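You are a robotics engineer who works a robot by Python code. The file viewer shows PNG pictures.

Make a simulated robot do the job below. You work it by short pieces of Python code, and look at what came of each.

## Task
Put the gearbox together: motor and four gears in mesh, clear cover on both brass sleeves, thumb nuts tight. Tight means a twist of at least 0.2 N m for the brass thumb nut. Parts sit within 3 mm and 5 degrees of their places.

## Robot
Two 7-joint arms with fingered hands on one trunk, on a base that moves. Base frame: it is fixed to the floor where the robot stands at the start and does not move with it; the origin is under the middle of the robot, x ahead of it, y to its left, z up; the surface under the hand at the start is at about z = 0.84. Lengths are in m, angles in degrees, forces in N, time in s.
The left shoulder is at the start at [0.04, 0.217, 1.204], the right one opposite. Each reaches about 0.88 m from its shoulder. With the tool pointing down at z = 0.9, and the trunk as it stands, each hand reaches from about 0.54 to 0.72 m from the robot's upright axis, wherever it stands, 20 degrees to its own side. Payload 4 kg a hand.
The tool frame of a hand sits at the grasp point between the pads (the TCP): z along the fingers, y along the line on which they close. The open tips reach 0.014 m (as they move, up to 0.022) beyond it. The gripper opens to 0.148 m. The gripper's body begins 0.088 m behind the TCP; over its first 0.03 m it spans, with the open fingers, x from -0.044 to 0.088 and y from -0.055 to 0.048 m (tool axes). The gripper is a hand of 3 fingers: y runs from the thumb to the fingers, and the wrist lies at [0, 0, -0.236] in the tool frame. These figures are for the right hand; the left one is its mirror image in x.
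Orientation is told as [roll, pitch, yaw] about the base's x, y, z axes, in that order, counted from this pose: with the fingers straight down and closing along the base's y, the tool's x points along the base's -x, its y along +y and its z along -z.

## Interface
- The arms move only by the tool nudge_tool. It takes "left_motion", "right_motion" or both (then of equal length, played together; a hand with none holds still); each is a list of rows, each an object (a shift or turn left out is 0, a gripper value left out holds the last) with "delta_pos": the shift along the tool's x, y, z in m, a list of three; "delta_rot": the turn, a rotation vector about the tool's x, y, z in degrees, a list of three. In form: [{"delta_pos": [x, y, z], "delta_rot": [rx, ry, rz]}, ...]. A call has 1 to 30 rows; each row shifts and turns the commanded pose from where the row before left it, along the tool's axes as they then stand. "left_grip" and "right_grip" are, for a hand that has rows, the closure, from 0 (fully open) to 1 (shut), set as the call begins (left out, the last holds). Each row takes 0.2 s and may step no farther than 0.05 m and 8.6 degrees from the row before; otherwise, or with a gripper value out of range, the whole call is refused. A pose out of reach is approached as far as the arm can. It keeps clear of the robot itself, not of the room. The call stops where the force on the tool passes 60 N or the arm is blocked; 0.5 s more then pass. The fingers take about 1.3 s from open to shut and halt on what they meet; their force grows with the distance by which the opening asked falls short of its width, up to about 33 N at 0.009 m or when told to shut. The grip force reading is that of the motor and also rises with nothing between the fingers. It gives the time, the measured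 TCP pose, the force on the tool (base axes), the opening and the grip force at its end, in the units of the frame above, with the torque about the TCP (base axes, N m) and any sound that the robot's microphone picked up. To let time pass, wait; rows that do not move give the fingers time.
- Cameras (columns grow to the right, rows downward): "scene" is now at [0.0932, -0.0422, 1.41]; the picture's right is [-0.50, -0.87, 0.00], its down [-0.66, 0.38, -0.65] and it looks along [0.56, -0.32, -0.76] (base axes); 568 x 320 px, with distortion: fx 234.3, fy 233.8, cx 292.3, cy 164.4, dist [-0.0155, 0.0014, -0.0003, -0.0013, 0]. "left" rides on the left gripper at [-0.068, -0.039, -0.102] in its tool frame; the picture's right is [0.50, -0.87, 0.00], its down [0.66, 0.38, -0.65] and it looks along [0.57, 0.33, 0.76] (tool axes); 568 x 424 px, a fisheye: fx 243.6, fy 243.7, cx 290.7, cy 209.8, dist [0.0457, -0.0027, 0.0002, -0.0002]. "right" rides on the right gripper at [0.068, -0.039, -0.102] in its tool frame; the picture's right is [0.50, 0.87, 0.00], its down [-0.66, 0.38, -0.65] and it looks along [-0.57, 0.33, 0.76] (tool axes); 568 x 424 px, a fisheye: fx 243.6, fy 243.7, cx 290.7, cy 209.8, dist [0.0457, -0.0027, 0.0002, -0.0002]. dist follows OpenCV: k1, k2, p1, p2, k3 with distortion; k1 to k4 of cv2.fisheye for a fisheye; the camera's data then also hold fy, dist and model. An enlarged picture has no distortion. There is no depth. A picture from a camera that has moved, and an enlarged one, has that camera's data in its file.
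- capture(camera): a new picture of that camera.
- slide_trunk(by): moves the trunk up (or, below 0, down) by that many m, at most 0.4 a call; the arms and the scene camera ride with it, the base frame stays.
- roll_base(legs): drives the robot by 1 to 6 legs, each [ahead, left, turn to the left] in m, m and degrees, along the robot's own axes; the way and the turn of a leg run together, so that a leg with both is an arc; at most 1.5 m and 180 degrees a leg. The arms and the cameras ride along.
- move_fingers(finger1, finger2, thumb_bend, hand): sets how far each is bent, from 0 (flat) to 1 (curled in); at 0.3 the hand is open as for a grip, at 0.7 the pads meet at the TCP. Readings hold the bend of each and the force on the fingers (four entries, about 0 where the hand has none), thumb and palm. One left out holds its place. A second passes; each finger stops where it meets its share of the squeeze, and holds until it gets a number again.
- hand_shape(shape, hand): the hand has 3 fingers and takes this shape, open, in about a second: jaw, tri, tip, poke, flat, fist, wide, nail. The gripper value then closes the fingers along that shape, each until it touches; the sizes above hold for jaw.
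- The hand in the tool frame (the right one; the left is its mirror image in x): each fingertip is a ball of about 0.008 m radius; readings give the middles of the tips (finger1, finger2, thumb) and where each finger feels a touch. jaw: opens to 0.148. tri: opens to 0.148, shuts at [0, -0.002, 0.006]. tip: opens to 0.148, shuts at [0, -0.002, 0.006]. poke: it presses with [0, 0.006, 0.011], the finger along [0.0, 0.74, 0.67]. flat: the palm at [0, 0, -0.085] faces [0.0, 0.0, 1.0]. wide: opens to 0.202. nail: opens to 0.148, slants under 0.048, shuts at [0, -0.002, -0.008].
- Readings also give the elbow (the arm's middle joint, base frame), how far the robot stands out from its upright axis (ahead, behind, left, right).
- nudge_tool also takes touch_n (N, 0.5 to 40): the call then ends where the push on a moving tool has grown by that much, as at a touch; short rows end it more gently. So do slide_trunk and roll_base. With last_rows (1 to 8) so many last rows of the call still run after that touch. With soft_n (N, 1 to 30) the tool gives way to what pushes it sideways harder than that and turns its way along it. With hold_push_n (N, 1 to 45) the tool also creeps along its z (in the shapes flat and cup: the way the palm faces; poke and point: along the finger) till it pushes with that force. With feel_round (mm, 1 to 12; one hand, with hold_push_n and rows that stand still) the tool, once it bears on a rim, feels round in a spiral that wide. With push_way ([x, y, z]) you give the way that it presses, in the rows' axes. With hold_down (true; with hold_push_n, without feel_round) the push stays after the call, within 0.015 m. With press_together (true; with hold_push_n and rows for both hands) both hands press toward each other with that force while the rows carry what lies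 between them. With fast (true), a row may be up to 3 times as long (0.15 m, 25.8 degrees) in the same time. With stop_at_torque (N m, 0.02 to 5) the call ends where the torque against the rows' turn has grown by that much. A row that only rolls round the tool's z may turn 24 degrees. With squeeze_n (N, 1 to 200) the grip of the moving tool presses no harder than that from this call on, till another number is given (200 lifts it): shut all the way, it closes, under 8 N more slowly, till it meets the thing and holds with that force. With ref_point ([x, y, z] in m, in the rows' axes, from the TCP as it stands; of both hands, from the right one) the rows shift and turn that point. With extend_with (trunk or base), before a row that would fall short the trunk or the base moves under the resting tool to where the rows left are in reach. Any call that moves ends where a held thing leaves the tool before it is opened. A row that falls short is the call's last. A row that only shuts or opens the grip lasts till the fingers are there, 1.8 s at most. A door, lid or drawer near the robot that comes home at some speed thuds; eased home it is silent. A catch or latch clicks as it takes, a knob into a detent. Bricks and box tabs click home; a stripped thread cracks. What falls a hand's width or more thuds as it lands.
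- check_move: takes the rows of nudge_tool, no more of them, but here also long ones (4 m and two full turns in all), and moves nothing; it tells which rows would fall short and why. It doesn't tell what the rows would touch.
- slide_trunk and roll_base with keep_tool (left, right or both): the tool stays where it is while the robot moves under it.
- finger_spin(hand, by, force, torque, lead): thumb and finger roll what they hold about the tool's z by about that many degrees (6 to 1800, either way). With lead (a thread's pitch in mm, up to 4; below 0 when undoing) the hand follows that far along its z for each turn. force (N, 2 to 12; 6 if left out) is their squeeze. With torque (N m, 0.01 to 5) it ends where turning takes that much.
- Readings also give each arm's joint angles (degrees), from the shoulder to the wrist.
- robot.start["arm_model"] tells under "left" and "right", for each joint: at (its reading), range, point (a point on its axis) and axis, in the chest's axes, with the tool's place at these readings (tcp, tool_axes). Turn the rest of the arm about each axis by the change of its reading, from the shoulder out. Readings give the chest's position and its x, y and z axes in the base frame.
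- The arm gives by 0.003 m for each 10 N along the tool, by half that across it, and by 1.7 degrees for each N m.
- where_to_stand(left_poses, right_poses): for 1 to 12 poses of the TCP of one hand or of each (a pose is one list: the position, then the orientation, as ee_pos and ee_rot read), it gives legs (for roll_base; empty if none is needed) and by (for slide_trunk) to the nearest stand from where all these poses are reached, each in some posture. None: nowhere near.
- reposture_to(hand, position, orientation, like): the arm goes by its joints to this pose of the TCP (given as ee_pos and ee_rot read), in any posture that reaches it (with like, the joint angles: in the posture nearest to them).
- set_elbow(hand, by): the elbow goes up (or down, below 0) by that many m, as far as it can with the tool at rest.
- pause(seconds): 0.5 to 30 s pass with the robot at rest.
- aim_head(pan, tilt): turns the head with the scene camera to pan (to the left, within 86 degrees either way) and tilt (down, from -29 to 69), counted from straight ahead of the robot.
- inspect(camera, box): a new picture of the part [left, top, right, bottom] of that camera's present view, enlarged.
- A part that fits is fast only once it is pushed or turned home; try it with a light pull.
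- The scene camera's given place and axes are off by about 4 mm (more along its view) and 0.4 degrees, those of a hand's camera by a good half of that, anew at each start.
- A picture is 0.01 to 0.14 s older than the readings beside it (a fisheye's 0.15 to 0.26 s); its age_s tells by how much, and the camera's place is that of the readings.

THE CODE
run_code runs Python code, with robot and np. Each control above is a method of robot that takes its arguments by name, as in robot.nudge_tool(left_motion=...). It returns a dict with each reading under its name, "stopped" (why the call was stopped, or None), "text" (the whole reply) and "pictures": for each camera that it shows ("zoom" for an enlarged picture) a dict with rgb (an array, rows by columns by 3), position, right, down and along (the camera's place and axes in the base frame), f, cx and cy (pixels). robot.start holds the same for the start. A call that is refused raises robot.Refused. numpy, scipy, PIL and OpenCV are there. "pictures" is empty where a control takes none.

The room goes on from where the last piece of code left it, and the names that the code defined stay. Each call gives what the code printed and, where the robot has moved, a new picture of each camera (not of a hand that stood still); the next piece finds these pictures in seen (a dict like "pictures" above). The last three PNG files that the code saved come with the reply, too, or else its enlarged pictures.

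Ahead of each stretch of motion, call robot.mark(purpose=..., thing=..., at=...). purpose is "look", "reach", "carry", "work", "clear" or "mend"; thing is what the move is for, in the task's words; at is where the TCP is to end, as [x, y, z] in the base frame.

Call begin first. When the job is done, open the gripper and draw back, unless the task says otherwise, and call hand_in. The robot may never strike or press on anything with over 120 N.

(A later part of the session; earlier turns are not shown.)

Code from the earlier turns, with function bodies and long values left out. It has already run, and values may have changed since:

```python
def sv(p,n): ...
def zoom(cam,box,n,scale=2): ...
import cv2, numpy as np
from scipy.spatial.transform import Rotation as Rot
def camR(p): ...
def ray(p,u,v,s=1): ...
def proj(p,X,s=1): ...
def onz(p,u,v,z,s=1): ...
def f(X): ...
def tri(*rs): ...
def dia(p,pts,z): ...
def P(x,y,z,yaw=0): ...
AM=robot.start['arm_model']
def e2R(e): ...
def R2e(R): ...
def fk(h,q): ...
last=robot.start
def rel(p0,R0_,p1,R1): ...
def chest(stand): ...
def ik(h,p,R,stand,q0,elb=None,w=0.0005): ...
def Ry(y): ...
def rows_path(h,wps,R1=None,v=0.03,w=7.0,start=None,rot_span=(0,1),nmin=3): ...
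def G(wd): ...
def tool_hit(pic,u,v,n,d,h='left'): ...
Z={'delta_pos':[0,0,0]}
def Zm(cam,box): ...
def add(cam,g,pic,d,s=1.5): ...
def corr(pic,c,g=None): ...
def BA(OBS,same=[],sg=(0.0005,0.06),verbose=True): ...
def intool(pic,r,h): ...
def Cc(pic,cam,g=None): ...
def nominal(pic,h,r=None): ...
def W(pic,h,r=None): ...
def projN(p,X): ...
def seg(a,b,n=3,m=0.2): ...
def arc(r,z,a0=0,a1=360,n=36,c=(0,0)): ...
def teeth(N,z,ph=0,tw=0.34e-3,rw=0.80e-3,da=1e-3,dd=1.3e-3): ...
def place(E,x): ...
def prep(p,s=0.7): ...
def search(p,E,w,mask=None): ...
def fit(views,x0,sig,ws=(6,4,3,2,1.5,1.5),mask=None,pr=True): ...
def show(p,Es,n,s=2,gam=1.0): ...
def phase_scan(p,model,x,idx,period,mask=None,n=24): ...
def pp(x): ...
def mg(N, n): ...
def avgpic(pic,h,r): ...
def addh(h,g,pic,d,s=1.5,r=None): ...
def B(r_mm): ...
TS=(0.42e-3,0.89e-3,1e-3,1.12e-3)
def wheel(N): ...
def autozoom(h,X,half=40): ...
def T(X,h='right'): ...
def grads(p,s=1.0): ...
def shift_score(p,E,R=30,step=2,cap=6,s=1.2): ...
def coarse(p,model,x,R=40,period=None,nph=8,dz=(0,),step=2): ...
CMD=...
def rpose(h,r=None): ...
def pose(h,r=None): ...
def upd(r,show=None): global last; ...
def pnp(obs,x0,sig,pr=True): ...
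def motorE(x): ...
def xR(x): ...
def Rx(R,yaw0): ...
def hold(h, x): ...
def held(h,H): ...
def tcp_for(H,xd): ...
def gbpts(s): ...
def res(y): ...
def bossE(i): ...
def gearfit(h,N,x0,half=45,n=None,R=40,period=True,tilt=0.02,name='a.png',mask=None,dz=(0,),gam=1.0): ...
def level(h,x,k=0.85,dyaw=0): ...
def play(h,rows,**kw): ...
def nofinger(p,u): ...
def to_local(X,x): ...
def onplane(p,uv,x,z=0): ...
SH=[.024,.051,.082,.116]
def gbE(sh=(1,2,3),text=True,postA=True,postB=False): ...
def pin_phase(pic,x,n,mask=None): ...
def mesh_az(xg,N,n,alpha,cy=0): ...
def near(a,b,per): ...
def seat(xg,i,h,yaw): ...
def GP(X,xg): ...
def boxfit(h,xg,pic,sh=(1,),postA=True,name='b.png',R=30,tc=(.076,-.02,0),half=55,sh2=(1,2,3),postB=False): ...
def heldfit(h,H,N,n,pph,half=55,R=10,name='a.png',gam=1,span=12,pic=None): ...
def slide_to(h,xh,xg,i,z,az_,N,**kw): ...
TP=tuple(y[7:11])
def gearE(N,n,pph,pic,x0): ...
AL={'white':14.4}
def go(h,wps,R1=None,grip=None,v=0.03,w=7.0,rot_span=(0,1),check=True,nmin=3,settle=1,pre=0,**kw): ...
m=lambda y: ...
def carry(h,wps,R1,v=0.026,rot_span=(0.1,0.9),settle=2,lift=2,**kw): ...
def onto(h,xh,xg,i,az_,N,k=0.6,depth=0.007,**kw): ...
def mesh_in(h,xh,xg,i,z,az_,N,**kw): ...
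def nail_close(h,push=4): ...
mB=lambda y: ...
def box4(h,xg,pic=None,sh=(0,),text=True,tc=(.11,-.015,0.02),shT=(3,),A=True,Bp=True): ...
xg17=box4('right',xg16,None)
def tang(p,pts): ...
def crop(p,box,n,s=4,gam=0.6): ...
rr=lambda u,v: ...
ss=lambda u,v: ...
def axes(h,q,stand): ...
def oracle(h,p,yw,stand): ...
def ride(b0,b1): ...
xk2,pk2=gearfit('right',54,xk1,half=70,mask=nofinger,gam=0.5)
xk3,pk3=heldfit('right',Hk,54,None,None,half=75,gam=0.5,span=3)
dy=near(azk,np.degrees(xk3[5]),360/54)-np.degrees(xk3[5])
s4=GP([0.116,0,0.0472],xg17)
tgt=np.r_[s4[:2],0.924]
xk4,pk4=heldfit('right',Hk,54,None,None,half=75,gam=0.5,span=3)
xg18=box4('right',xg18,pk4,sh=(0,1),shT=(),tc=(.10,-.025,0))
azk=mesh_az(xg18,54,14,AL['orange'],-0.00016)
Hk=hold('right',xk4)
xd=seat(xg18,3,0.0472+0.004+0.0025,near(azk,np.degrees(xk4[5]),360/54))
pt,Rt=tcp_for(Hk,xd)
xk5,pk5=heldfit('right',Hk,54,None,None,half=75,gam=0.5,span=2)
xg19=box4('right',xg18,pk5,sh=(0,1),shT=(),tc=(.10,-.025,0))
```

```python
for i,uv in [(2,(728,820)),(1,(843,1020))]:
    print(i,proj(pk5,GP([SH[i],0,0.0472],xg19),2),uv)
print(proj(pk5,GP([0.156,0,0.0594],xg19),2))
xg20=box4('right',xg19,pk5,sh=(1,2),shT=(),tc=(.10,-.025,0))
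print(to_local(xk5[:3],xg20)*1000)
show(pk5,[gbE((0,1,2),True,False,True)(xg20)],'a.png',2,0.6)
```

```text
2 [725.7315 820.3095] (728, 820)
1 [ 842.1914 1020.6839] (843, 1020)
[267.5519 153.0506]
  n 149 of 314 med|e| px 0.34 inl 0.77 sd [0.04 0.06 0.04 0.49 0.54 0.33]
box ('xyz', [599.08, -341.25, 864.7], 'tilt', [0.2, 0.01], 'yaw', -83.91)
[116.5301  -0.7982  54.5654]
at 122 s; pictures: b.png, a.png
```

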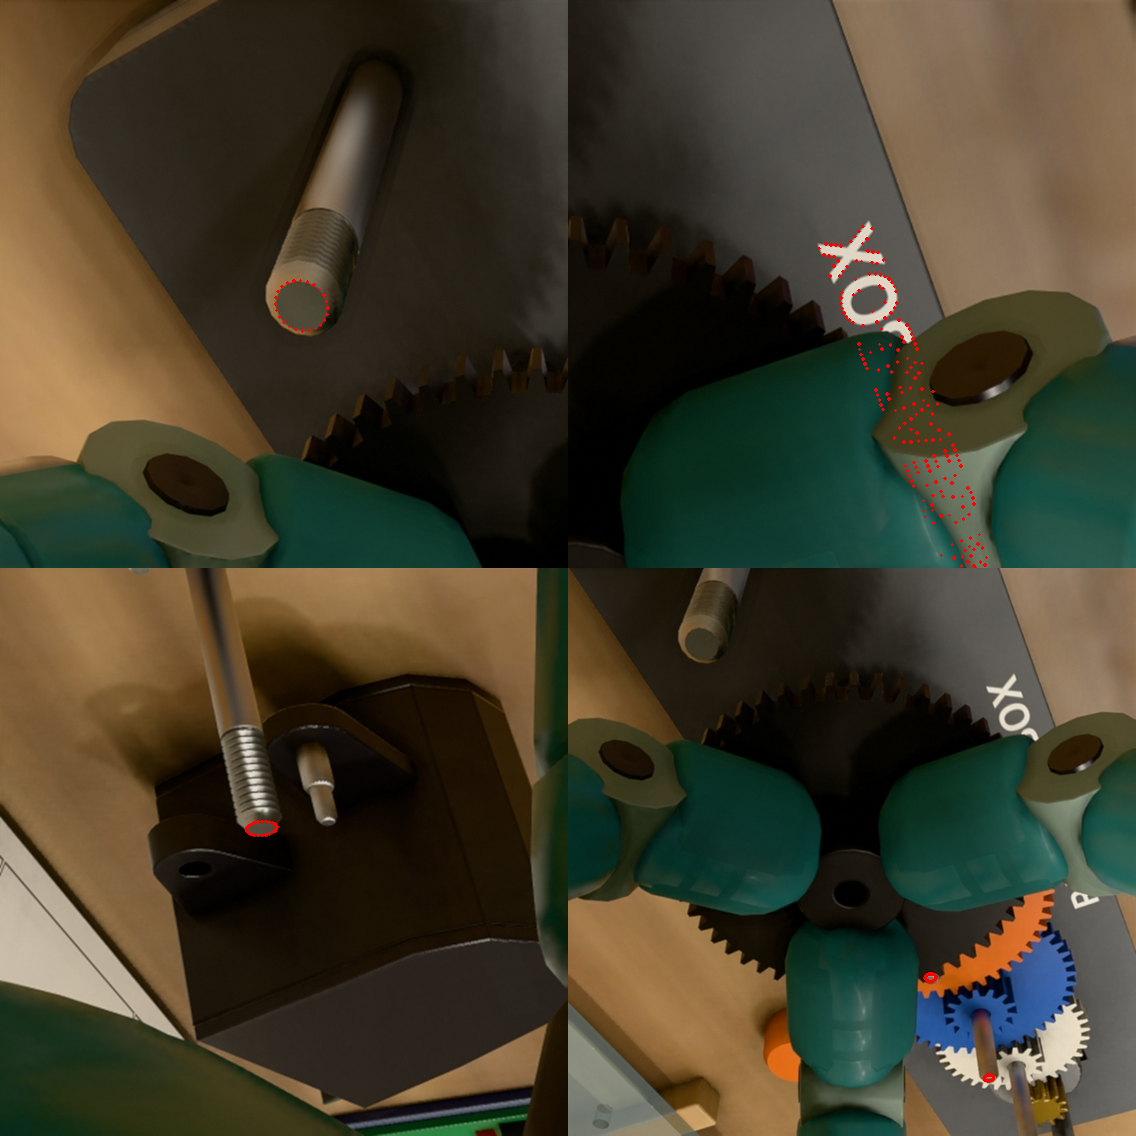

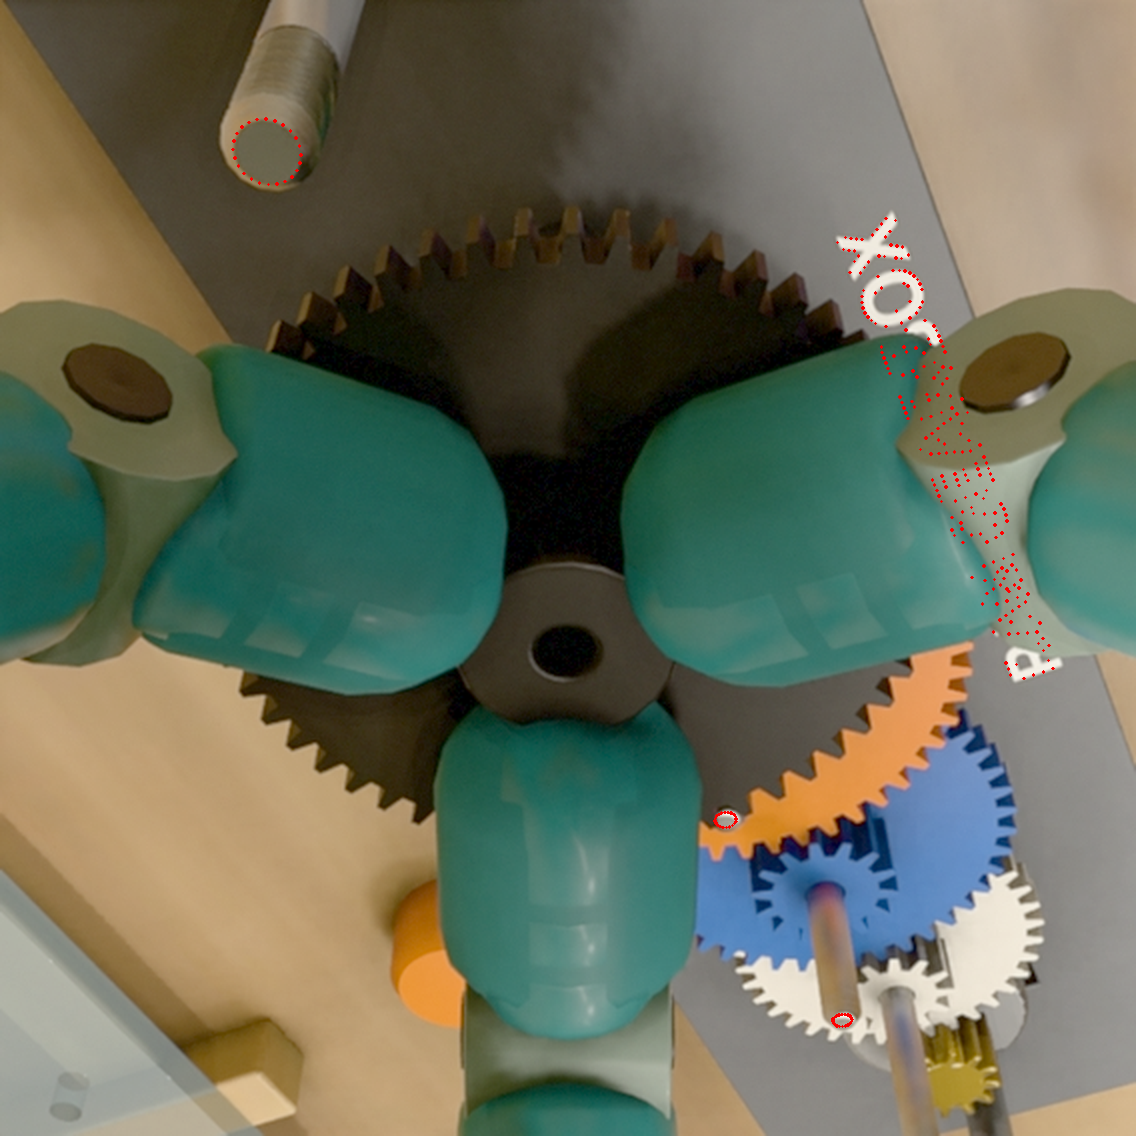

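```python
azk=mesh_az(xg20,54,14,AL['orange'],-0.00016); print(azk)
Hk=hold('right',xk5)
r=onto('right',xk5,xg20,3,azk,54,depth=0.009)
xk6,pk6=heldfit('right',Hk,54,None,None,half=75,gam=0.5,span=3)
xg21=box4('right',xg20,pk6,sh=(1,2),shT=(),tc=(.10,-.025,0))
print(to_local(xk6[:3],xg21)*1000, mesh_az(xg21,54,14,AL['orange'],-0.00016))
```

```text
1.9172245166079218
[ 0.0008  0.0006 -0.0014] [-0.488  -0.2618 38.9782]
right t 124.5 stop: None | pos [0.6121, -0.4575, 0.9028] rot [-0.7, -0.4, 39.4] F [-0.5, -0.8, -0.2] M [0.04, 0.0, 0.01] w 0.0149 gf 5.2
   tips [[0.0126, 0.0066, -0.0088], [-0.0123, 0.0065, -0.0091], [0.0, -0.0136, -0.0088]] ff [3.5, 2.7, 0.0, 0.0, 3.3, 0.1] q [66.9, 59.1, -72.2, 118.0, -140.2, 114.5, 92.4]
    ['right_touch: [[0.0083, 0.0037, -0.0076], [-0.0063, 0.0036, -0.0095], [0.0001, -0.0083, -0.0094]]', "right joints allow a turn about the tool's z of: [100.0, -280.0]"]
   cmd [ 0.6114 -0.4566  0.9058] [-0.49 -0.26 38.98] read-cmd mm [ 0.7 -0.9 -3. ]
  n 188 of 377 med|e| px 0.31 inl 0.78 sd [0.03 0.06 0.09 1.56 1.38 0.61]
gear ('xyz', [611.43, -457.05, 906.93], 'tilt', [-1.42, -0.34], 'yaw', 0.72) in tool [ 0.25 -0.43 -1.16]
  n 131 of 314 med|e| px 0.46 inl 0.66 sd [0.05 0.06 0.04 0.52 0.63 0.42]
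box ('xyz', [599.39, -341.55, 865.43], 'tilt', [0.16, 0.21], 'yaw', -84.17)
[115.9933   0.1153  41.863 ] 1.6488610991610866
at 124 s; pictures: scene, right, a.png, b.png
```

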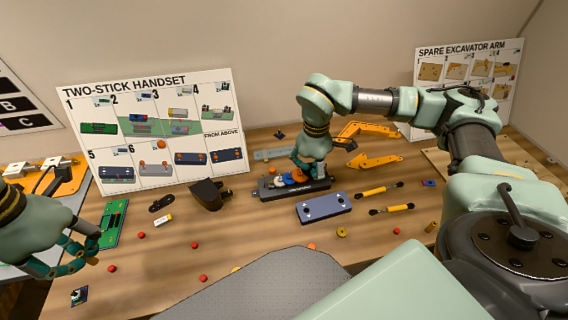

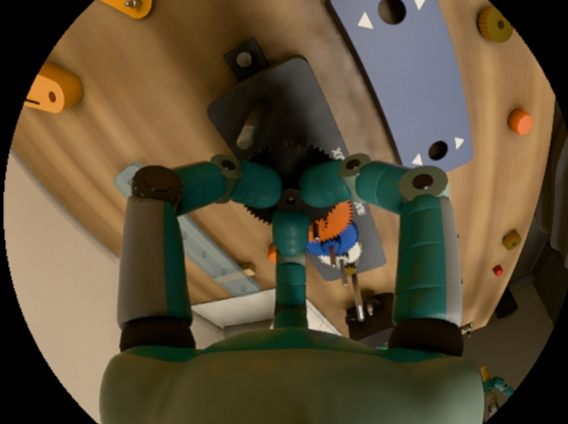

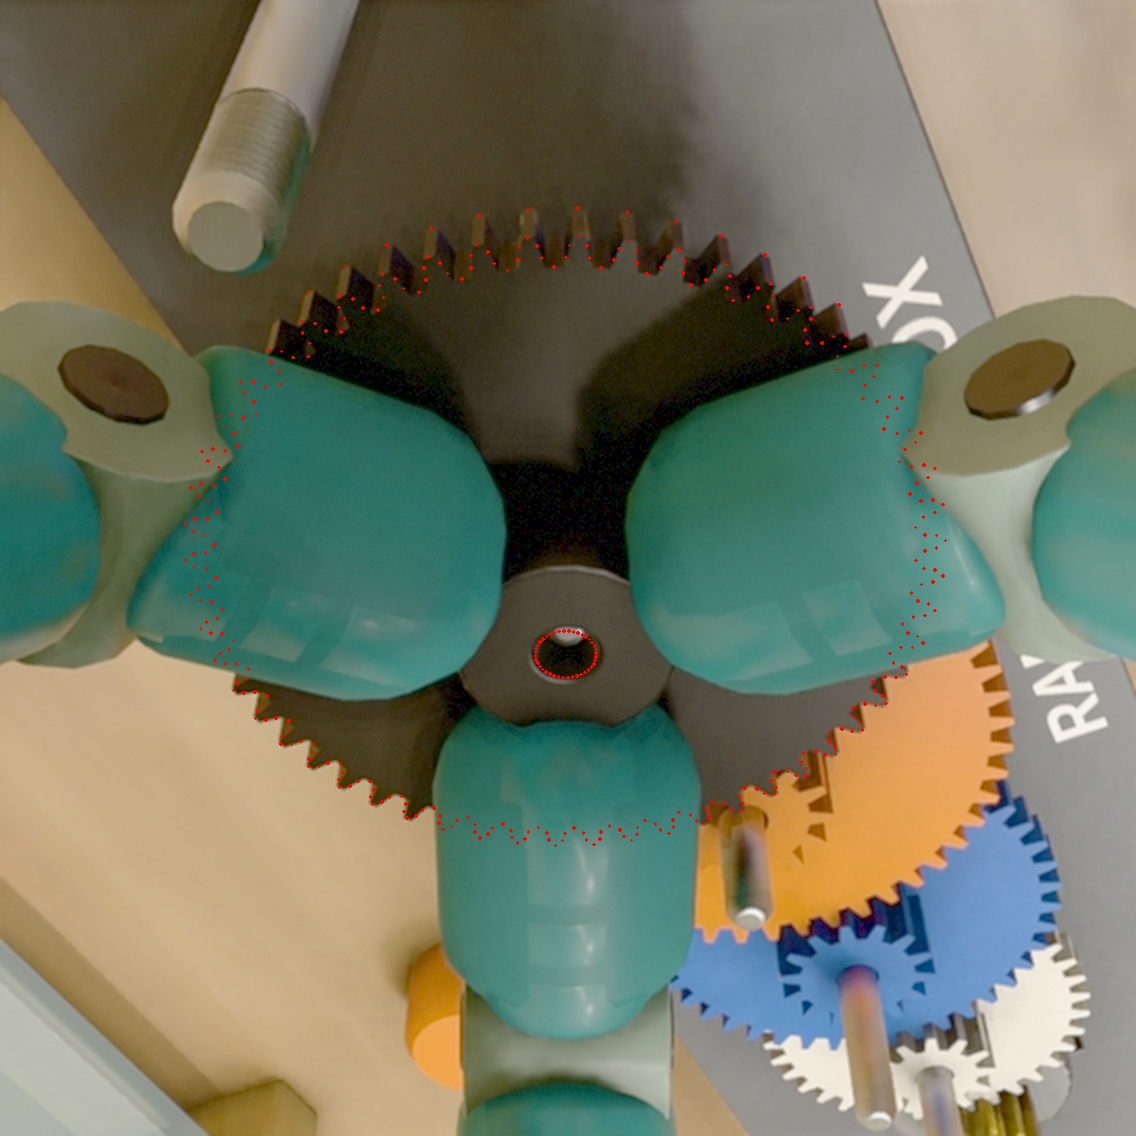

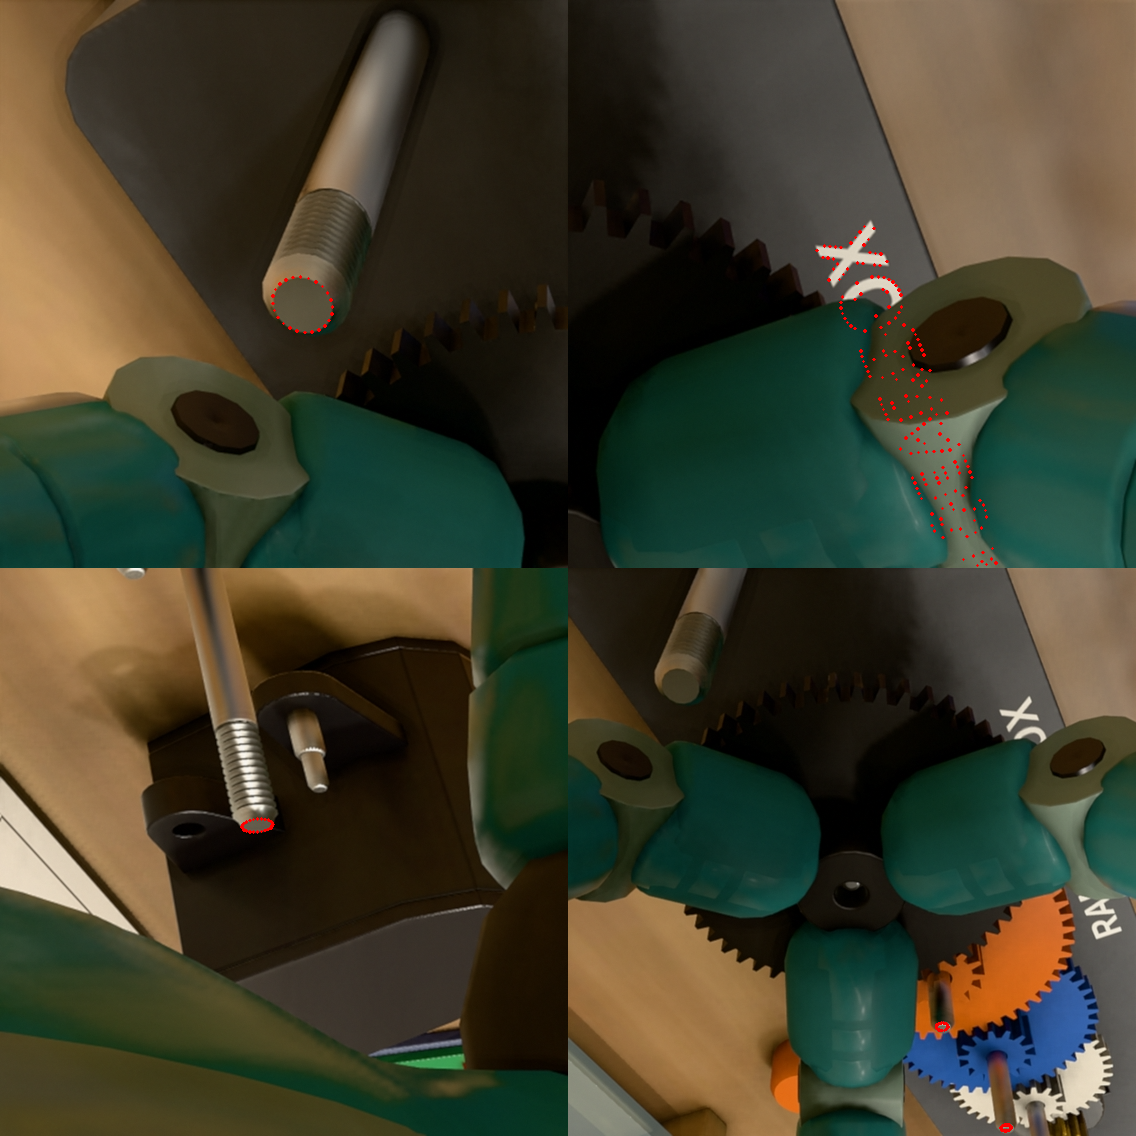

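```python
po=W(autozoom('right',GP([0.082,0,0.0358],xg21),22),'right')
xo=seat(xg21,2,0.0278,np.degrees(xg21[5])+AL['orange'])
show(po,[place(teeth(14,0.008,0,*TP),xo),place(teeth(54,0,0,*TS),xk6)],'a.png',2,0.8)
```

```text
at 124 s; pictures: a.png
```

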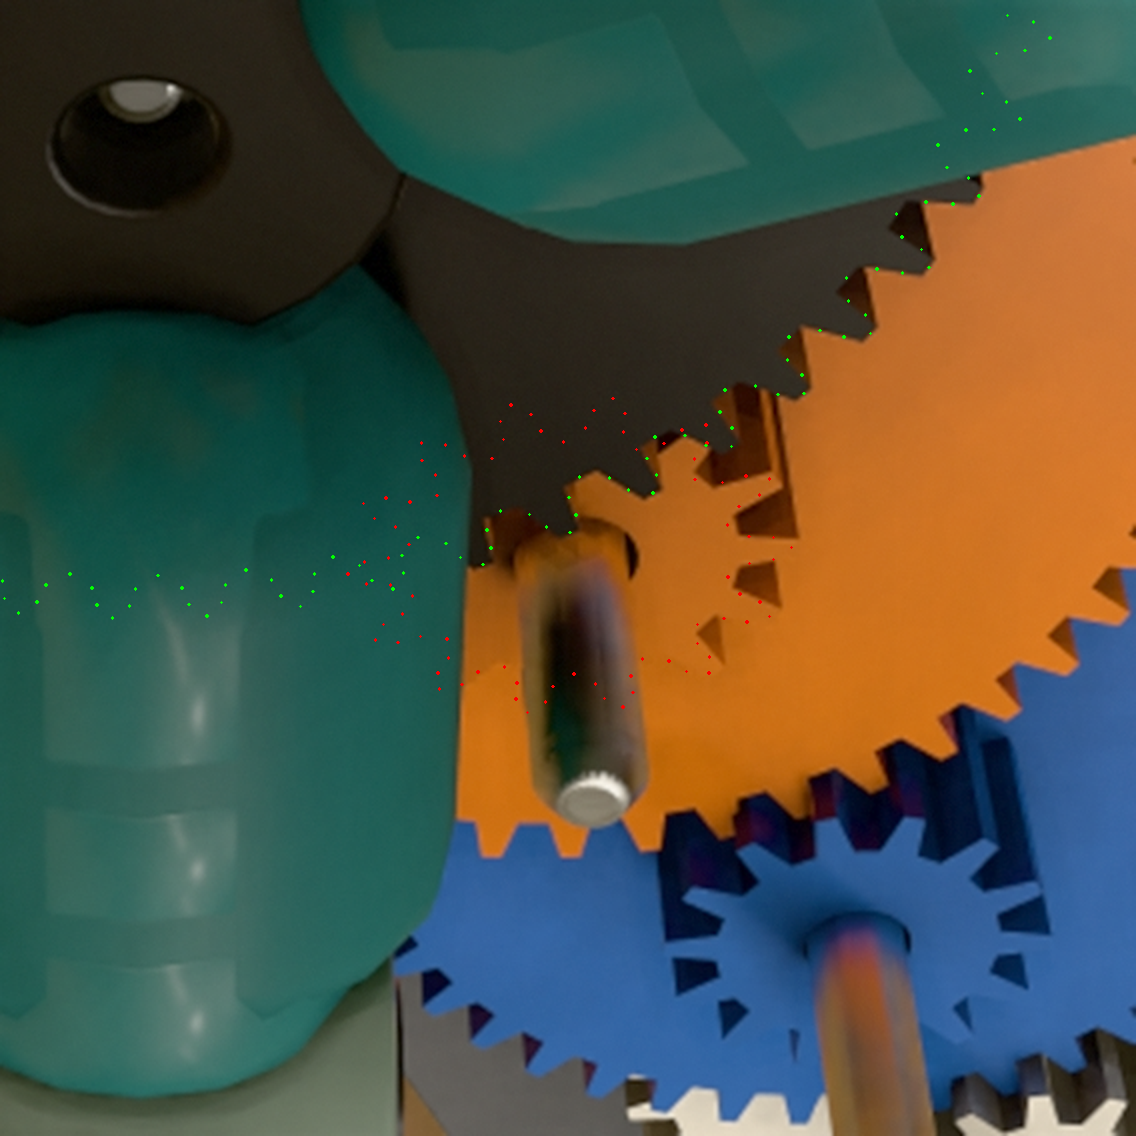

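```python
azk=mesh_az(xg21,54,14,AL['orange'],-0.00016)
Hk=hold('right',xk6)
r=mesh_in('right',xk6,xg21,3,0.0336,azk,54)
xk7,pk7=heldfit('right',Hk,54,None,None,half=75,gam=0.5,span=3)
xg22=box4('right',xg21,pk7,sh=(1,2),shT=(),tc=(.10,-.025,0))
print(to_local(xk7[:3],xg22)*1000, mesh_az(xg22,54,14,AL['orange'],-0.00016))
po=W(autozoom('right',GP([0.09,0,0.0358],xg22),22),'right')
xo=seat(xg22,2,0.0278,np.degrees(xg22[5])+AL['orange'])
show(po,[place(teeth(14,0.008,0,*TP),xo),place(teeth(54,0,0,*TS),xk7)],'c.png',2,0.8)
```

```text
shift [-0.07 -0.22 -8.26] turn 0.93
right t 127.1 stop: None | pos [0.6123, -0.4588, 0.8968] rot [-0.7, -0.3, 39.9] F [-0.5, 0.7, 0.3] M [0.01, 0.04, -0.01] w 0.015 gf 5.0
   tips [[0.0126, 0.0066, -0.0088], [-0.0123, 0.0065, -0.0091], [0.0, -0.0136, -0.0088]] ff [4.1, 3.7, 0.0, 0.0, 3.2, 0.1] q [65.8, 59.0, -72.3, 117.7, -140.5, 113.4, 92.2]
    ['right_touch: [[0.0074, 0.0037, -0.0071], [-0.0076, 0.0041, -0.0084], [0.0, -0.0086, -0.0091]]', "right joints allow a turn about the tool's z of: [100.0, -280.0]"]
   cmd [ 0.6113 -0.4568  0.8975] [-0.49 -0.26 39.9 ] read-cmd mm [ 1.  -2.  -0.7]
  n 166 of 376 med|e| px 0.28 inl 0.84 sd [0.03 0.06 0.1  1.64 1.38 0.6 ]
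gear ('xyz', [611.37, -456.95, 898.45], 'tilt', [-0.87, -0.23], 'yaw', 1.58) in tool [ 0.05 -0.19 -0.94]
  n 87 of 314 med|e| px 0.22 inl 0.79 sd [0.05 0.06 0.03 0.5  0.61 0.4 ]
box ('xyz', [598.44, -341.53, 865.27], 'tilt', [0.18, 0.17], 'yaw', -83.71)
[116.0213   0.1138  33.5924] 2.116066254779488
at 127 s; pictures: scene, right, a.png, b.png, c.png
```

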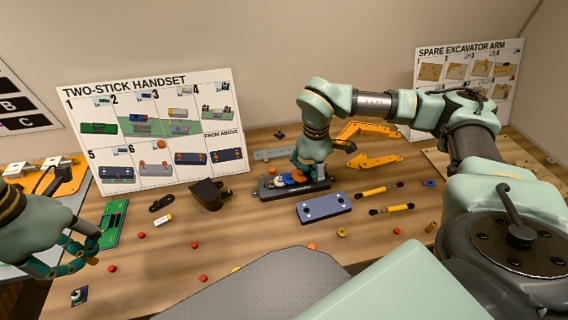

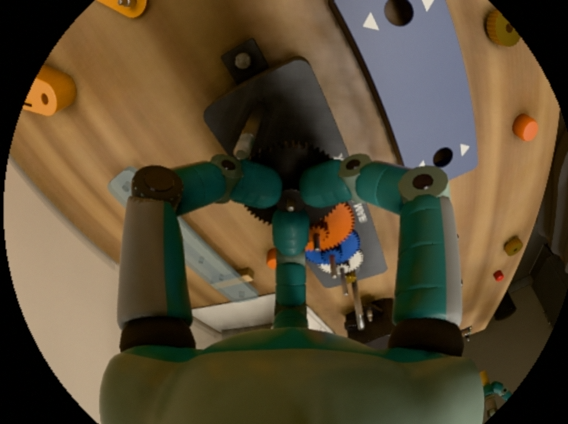

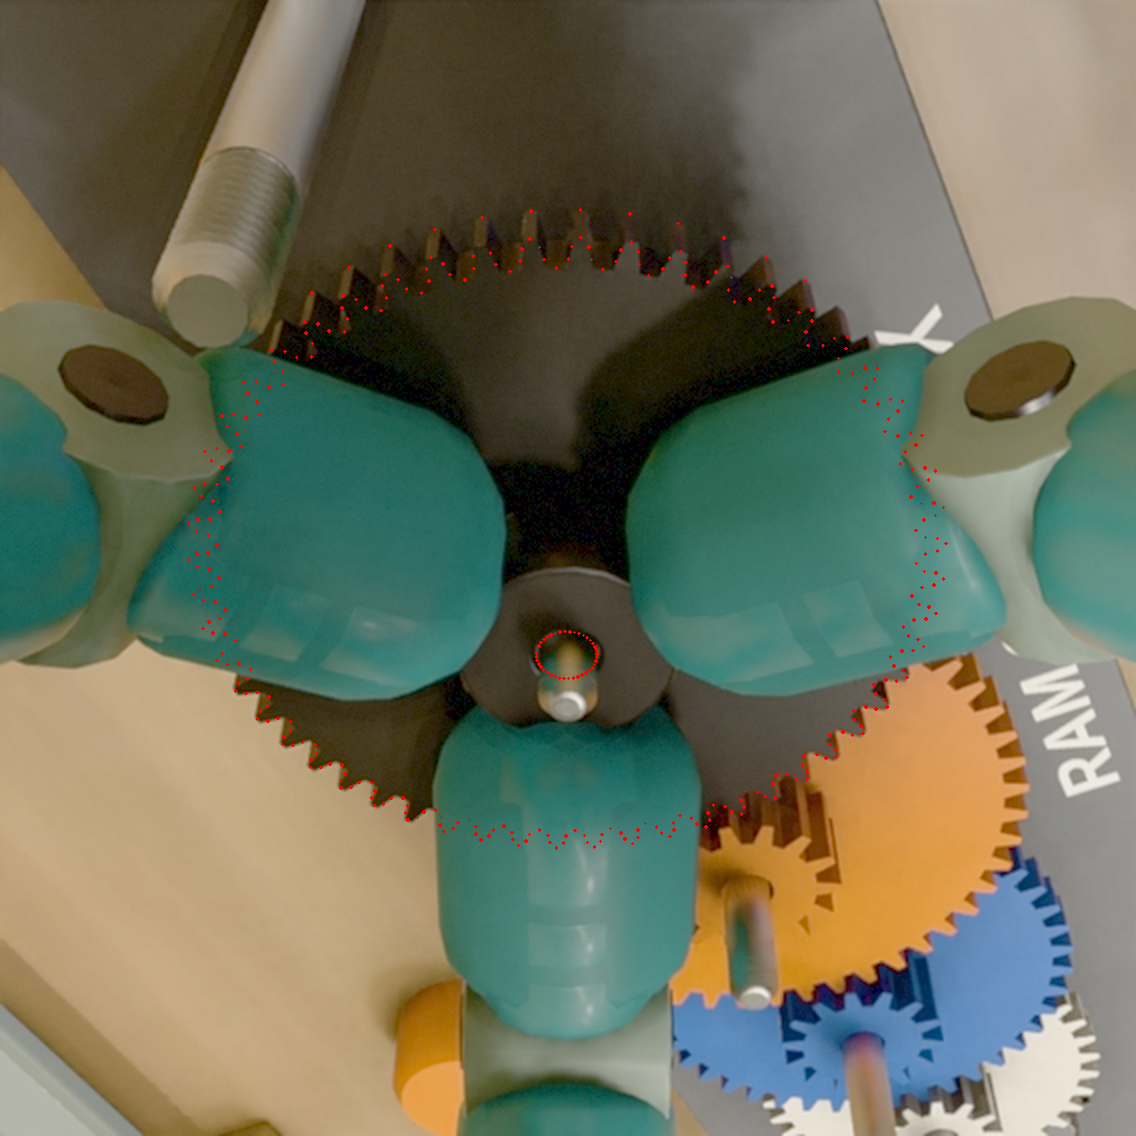

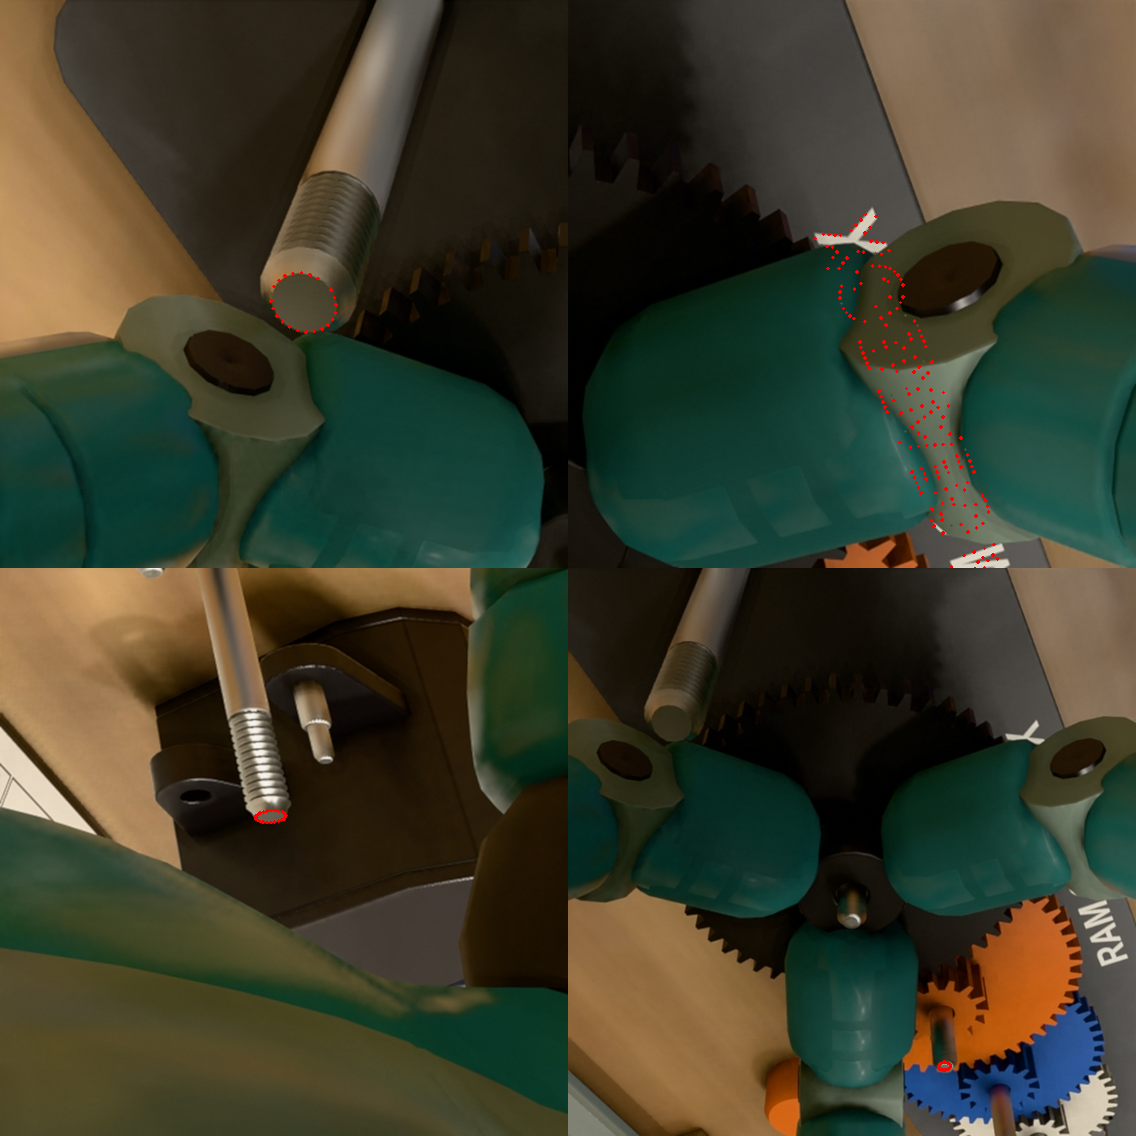

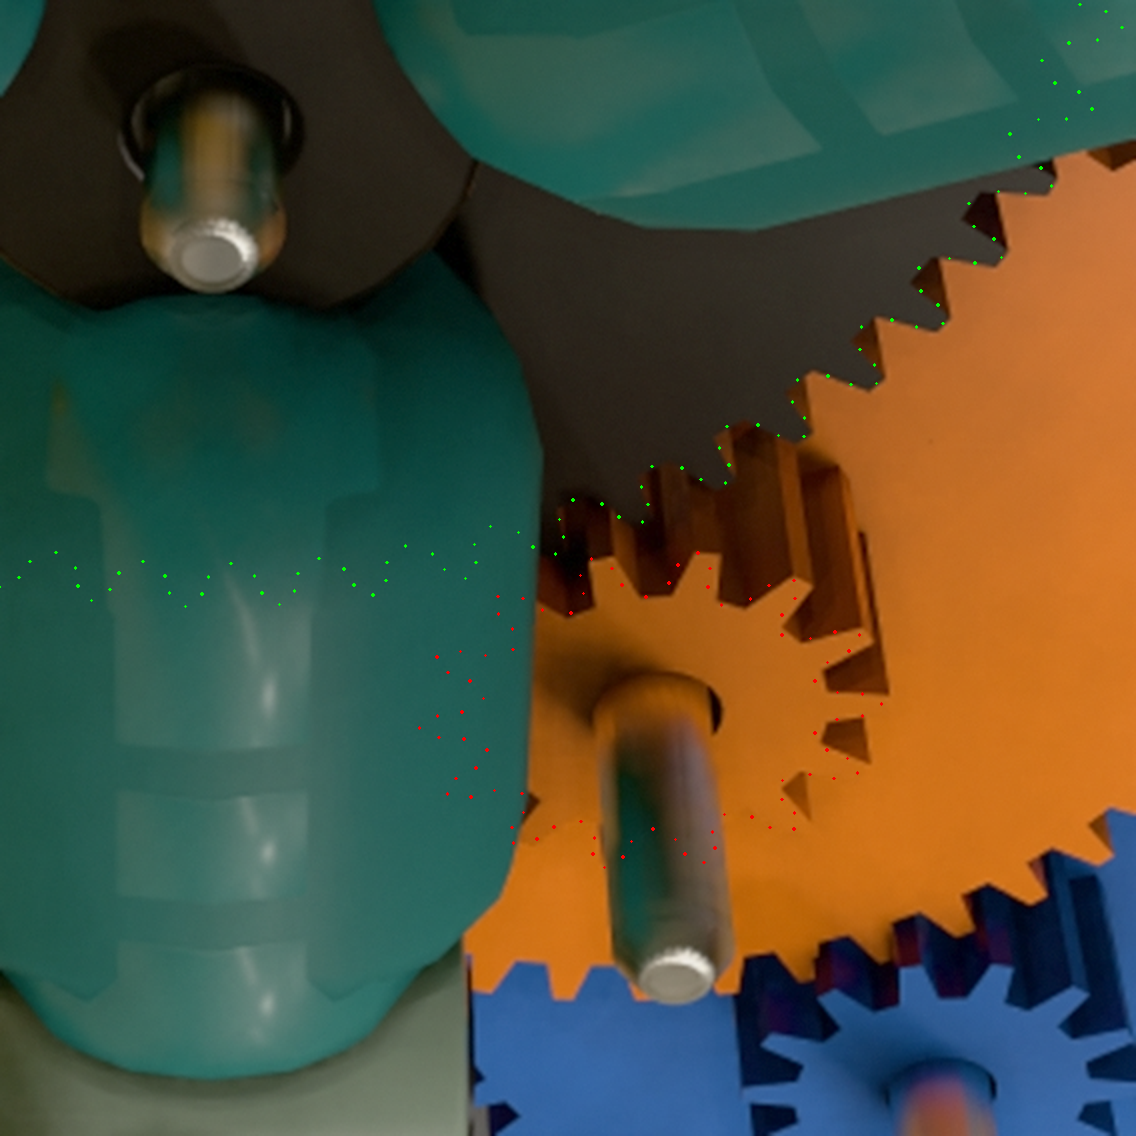

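```python
print(AM['right']['range']); print(AM['left']['range'])
qr=np.array(last['right_joint angles']); ql=np.array(last['left_joint angles']); print(qr,ql,last['left_ee_pos'],last['left_ee_rot'],last['left_elbow'] if 'left_elbow' in last else [k for k in last])
for dz in (0.005,0.06,0.105,0.13):
    st=(0.1076-0.009,-0.346+0.001,23.0,dz); print('dz',dz)
    for h,q0,name,p,yw in [('right',qr,'slvR',(0.4228,-0.7368,0.872),-20),('right',qr,'slvR',(0.4228,-0.7368,0.872),6),('right',qr,'slvR hi',(0.4228,-0.7368,0.92),6),('right',qr,'postB',(0.615,-0.499,0.96),6),('right',qr,'cover',(0.745,-0.395,0.857),96),('right',qr,'nut2',(0.4427,-0.5102,0.845),40),('left',ql,'postA',(0.596,-0.322,0.905),6),('left',ql,'nut2',(0.4427,-0.5102,0.845),0),('left',ql,'nut1',(0.3762,-0.2495,0.845),20)]:
        q,e,el=ik(h,p,Ry(yw),st,q0); print('  ',h,name,yw,np.round(q),round(e*1000,1),np.round(el,2))
```

```text
[[-66.0, 170.0], [-23.0, 147.0], [-147.0, 147.0], [2.0, 144.0], [-164.0, 164.0], [-164.0, 164.0], [-172.0, 172.0]]
[[-66.0, 170.0], [-23.0, 147.0], [-147.0, 147.0], [2.0, 144.0], [-164.0, 164.0], [-164.0, 164.0], [-172.0, 172.0]]
[  65.8   59.   -72.3  117.7 -140.5  113.4   92.2] [  99.5   47.7  -95.6  125.5 -117.8  105.6  -46. ] [0.3947, -0.0037, 1.0003] [-0.2, -0.2, 23.0] [0.2012, 0.2037, 1.2509]
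dz 0.005
   right slvR -20 [  82.  119. -110.  136. -131.   81.  130.] 0.0 [ 0.22 -0.89  1.22]
   right slvR 6 [  75.  117. -107.  136. -129.   76.  107.] 0.0 [ 0.23 -0.89  1.23]
   right slvR hi 6 [  79.  121.  -98.  139. -125.   89.   99.] 0.0 [ 0.2  -0.89  1.23]
   right postB 6 [  68.   65.  -65.  118. -138.  123.  114.] 0.0 [ 0.51 -0.75  1.15]
   right cover 96 [  74.   41.  -83.   75. -132.  101.   20.] 0.0 [ 0.57 -0.61  1.13]
   right nut2 40 [ 104.   60. -147.  144. -142.   69.  144.] 11.1 [ 0.53 -0.73  1.23]
   left postA 6 [  86.  -15.  -99.   64. -120.   98.  -57.] 0.0 [ 0.42 -0.11  1.18]
   left nut2 0 [  59.  -23.  -90.   87. -158.  116.  -44.] 40.1 [ 0.38 -0.17  1.04]
   left nut1 20 [  74.    8. -101.  123. -144.  107.  -10.] 0.0 [0.37 0.03 1.1 ]
dz 0.06
   right slvR -20 [  78.  112. -121.  132. -135.   67.  141.] 0.0 [ 0.26 -0.89  1.27]
   right slvR 6 [  69.  110. -115.  132. -134.   62.  119.] 0.0 [ 0.27 -0.89  1.29]
   right slvR hi 6 [  75.  117. -108.  136. -130.   75.  109.] 0.0 [ 0.23 -0.89  1.29]
   right postB 6 [  60.   65.  -65.  116. -140.  115.  118.] 0.0 [ 0.5  -0.75  1.18]
   right cover 96 [  68.   38.  -82.   70. -133.   95.   21.] 0.0 [ 0.57 -0.6   1.15]
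   right nut2 40 [  40.   68.  -79.  141. -160.   98.  117.] 0.0 [ 0.45 -0.78  1.14]
   left postA 6 [  80.  -16. -101.   60. -122.   94.  -57.] 0.0 [ 0.42 -0.12  1.2 ]
   left nut2 0 [  51.  -23.  -92.   82. -164.  112.  -47.] 36.0 [ 0.36 -0.18  1.06]
   left nut1 20 [  68.    8. -105.  118. -150.  104.  -11.] 0.0 [0.35 0.03 1.12]
dz 0.105
   right slvR -20 [  67.  104. -123.  126. -139.   53.  155.] 0.0 [ 0.31 -0.88  1.32]
   right slvR 6 [  60.  103. -117.  126. -139.   50.  132.] 0.0 [ 0.32 -0.88  1.32]
   right slvR hi 6 [  70.  111. -115.  132. -134.   63.  118.] 0.0 [ 0.27 -0.89  1.33]
   right postB 6 [  54.   63.  -65.  114. -142.  108.  120.] 0.0 [ 0.5  -0.75  1.21]
   right cover 96 [  64.   36.  -81.   65. -133.   89.   20.] 0.0 [ 0.56 -0.59  1.17]
   right nut2 40 [  34.   65.  -80.  135. -163.   92.  118.] 0.0 [ 0.45 -0.78  1.16]
   left postA 6 [  75.  -18. -102.   55. -124.   90.  -58.] 0.0 [ 0.41 -0.13  1.21]
   left nut2 0 [  48.  -23.  -95.   76. -164.  106.  -47.] 34.4 [ 0.34 -0.19  1.09]
   left nut1 20 [  62.    9. -107.  113. -154.  100.  -13.] 0.0 [0.34 0.02 1.13]
dz 0.13
   right slvR -20 [  57.   99. -119.  123. -142.   45.  164.] 0.0 [ 0.34 -0.87  1.34]
   right slvR 6 [  52.   98. -115.  123. -143.   44.  140.] 0.0 [ 0.34 -0.87  1.34]
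   right slvR hi 6 [  65.  107. -117.  129. -136.   56.  125.] 0.0 [ 0.29 -0.88  1.35]
   right postB 6 [  51.   62.  -65.  112. -143.  105.  121.] 0.0 [ 0.49 -0.75  1.22]
   right cover 96 [  61.   34.  -80.   60. -133.   86.   19.] 0.0 [ 0.56 -0.58  1.18]
   right nut2 40 [  33.   64.  -82.  131. -164.   89.  119.] 0.0 [ 0.45 -0.77  1.18]
   left postA 6 [  72.  -19. -103.   52. -125.   88.  -59.] 0.0 [ 0.4  -0.13  1.22]
   left nut2 0 [  45.  -23.  -96.   73. -164.  102.  -46.] 34.4 [ 0.33 -0.19  1.1 ]
   left nut1 20 [  60.    9. -108.  110. -156.   98.  -14.] 0.0 [0.33 0.02 1.14]
at 127 s; pictures: none, as the robot has not moved
```

```python
ps=W(robot.capture(camera='scene')['pictures']['scene'],'scene')
for uv in [(1017,258),(1030,285),(1136,350),(858,462),(795,462),(855,366),(820,412),(800,370),(843,300),(870,345),(1010,272)]:
    print(uv,f(onz(ps,*uv,0.84,2)))
p,R=pose('right')
wps=[p+[0,0,0.05],[0.56,-0.56,0.97],[0.46,-0.69,0.96],[0.4228,-0.7368,0.915]]
rows=rows_path('right',wps,Ry(6),0.035); print(len(rows)); print(robot.check_move(right_motion=rows)['text'])
pz=zoom('scene',[380,170,500,260],'a.png')
```

```text
(1017, 258) [0.7702, -1.2477, 0.84]
(1030, 285) [0.7, -1.218, 0.84]
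(1136, 350) [0.5433, -1.2814, 0.84]
(858, 462) [0.4222, -0.7396, 0.84]
(795, 462) [0.4327, -0.6572, 0.84]
(855, 366) [0.5694, -0.8122, 0.84]
(820, 412) [0.4997, -0.723, 0.84]
(800, 370) [0.5725, -0.7251, 0.84]
(843, 300) [0.7043, -0.8609, 0.84]
(870, 345) [0.6053, -0.8564, 0.84]
(1010, 272) [0.7358, -1.2058, 0.84]
19
every row is in reach
right fingertips at the last pose, as now bent (base frame): [[0.41, -0.734, 0.922], [0.435, -0.732, 0.922], [0.426, -0.754, 0.922]]
at 127 s; pictures: scene, a.png
```

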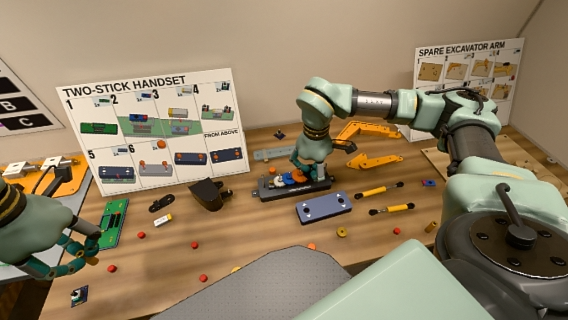

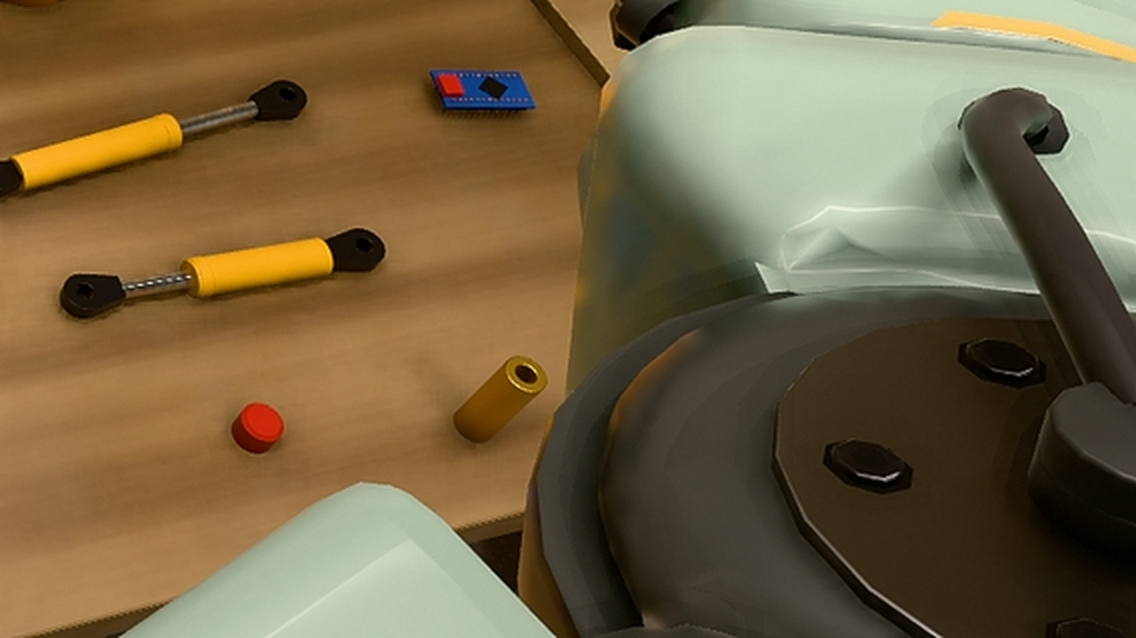

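```python
pz=W(pz,'scene')
print(f(onz(pz,526,374,0.882,2)),f(onz(pz,476,423,0.84,2)))
for uv in [(208,392),(500,343)]: print('card',f(onz(ps,*uv,0.84,2)))
def play2(rl,rr,**kw):
    n=max(len(rl),len(rr)); rl=rl+[Z]*(n-len(rl)); rr=rr+[Z]*(n-len(rr)); assert n<=30,n
    c=robot.check_move(left_motion=rl,right_motion=rr)
    if c['text'].count('every row')<1 or 'short' in c['text']: print('CHECK',c['text']); raise RuntimeError('reach')
    r=robot.nudge_tool(left_motion=rl,right_motion=rr,**kw)
    for h,rows in (('left',rl),('right',rr)):
        p,R=CMD[h]
        for w in rows:
            p=p+R@np.array(w.get('delta_pos',[0,0,0.])); R=R@Rot.from_rotvec(w.get('delta_rot',[0,0,0.]),degrees=True).as_matrix()
        CMD[h]=(p,R); upd(r,h); print('   cmd',np.round(p,4),np.round(R2e(R),2),'read-cmd mm',np.round(1000*(rpose(h)[0]-p),1))
        if r['stopped']: CMD[h]=rpose(h)
    return r
print(CMD['left'],rpose('left'))
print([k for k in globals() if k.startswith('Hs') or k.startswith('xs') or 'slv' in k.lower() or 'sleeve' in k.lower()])
pl=zoom('left',[225,150,355,280],'a.png'); pl=W(pl,'left')
```

```text
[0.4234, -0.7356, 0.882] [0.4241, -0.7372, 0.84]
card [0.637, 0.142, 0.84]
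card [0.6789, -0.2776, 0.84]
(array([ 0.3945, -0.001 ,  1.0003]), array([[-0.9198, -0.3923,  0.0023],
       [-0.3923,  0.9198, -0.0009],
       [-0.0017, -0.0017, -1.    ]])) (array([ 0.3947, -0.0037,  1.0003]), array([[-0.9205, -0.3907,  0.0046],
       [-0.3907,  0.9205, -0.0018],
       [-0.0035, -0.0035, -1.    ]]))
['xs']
at 127 s; pictures: a.png
```

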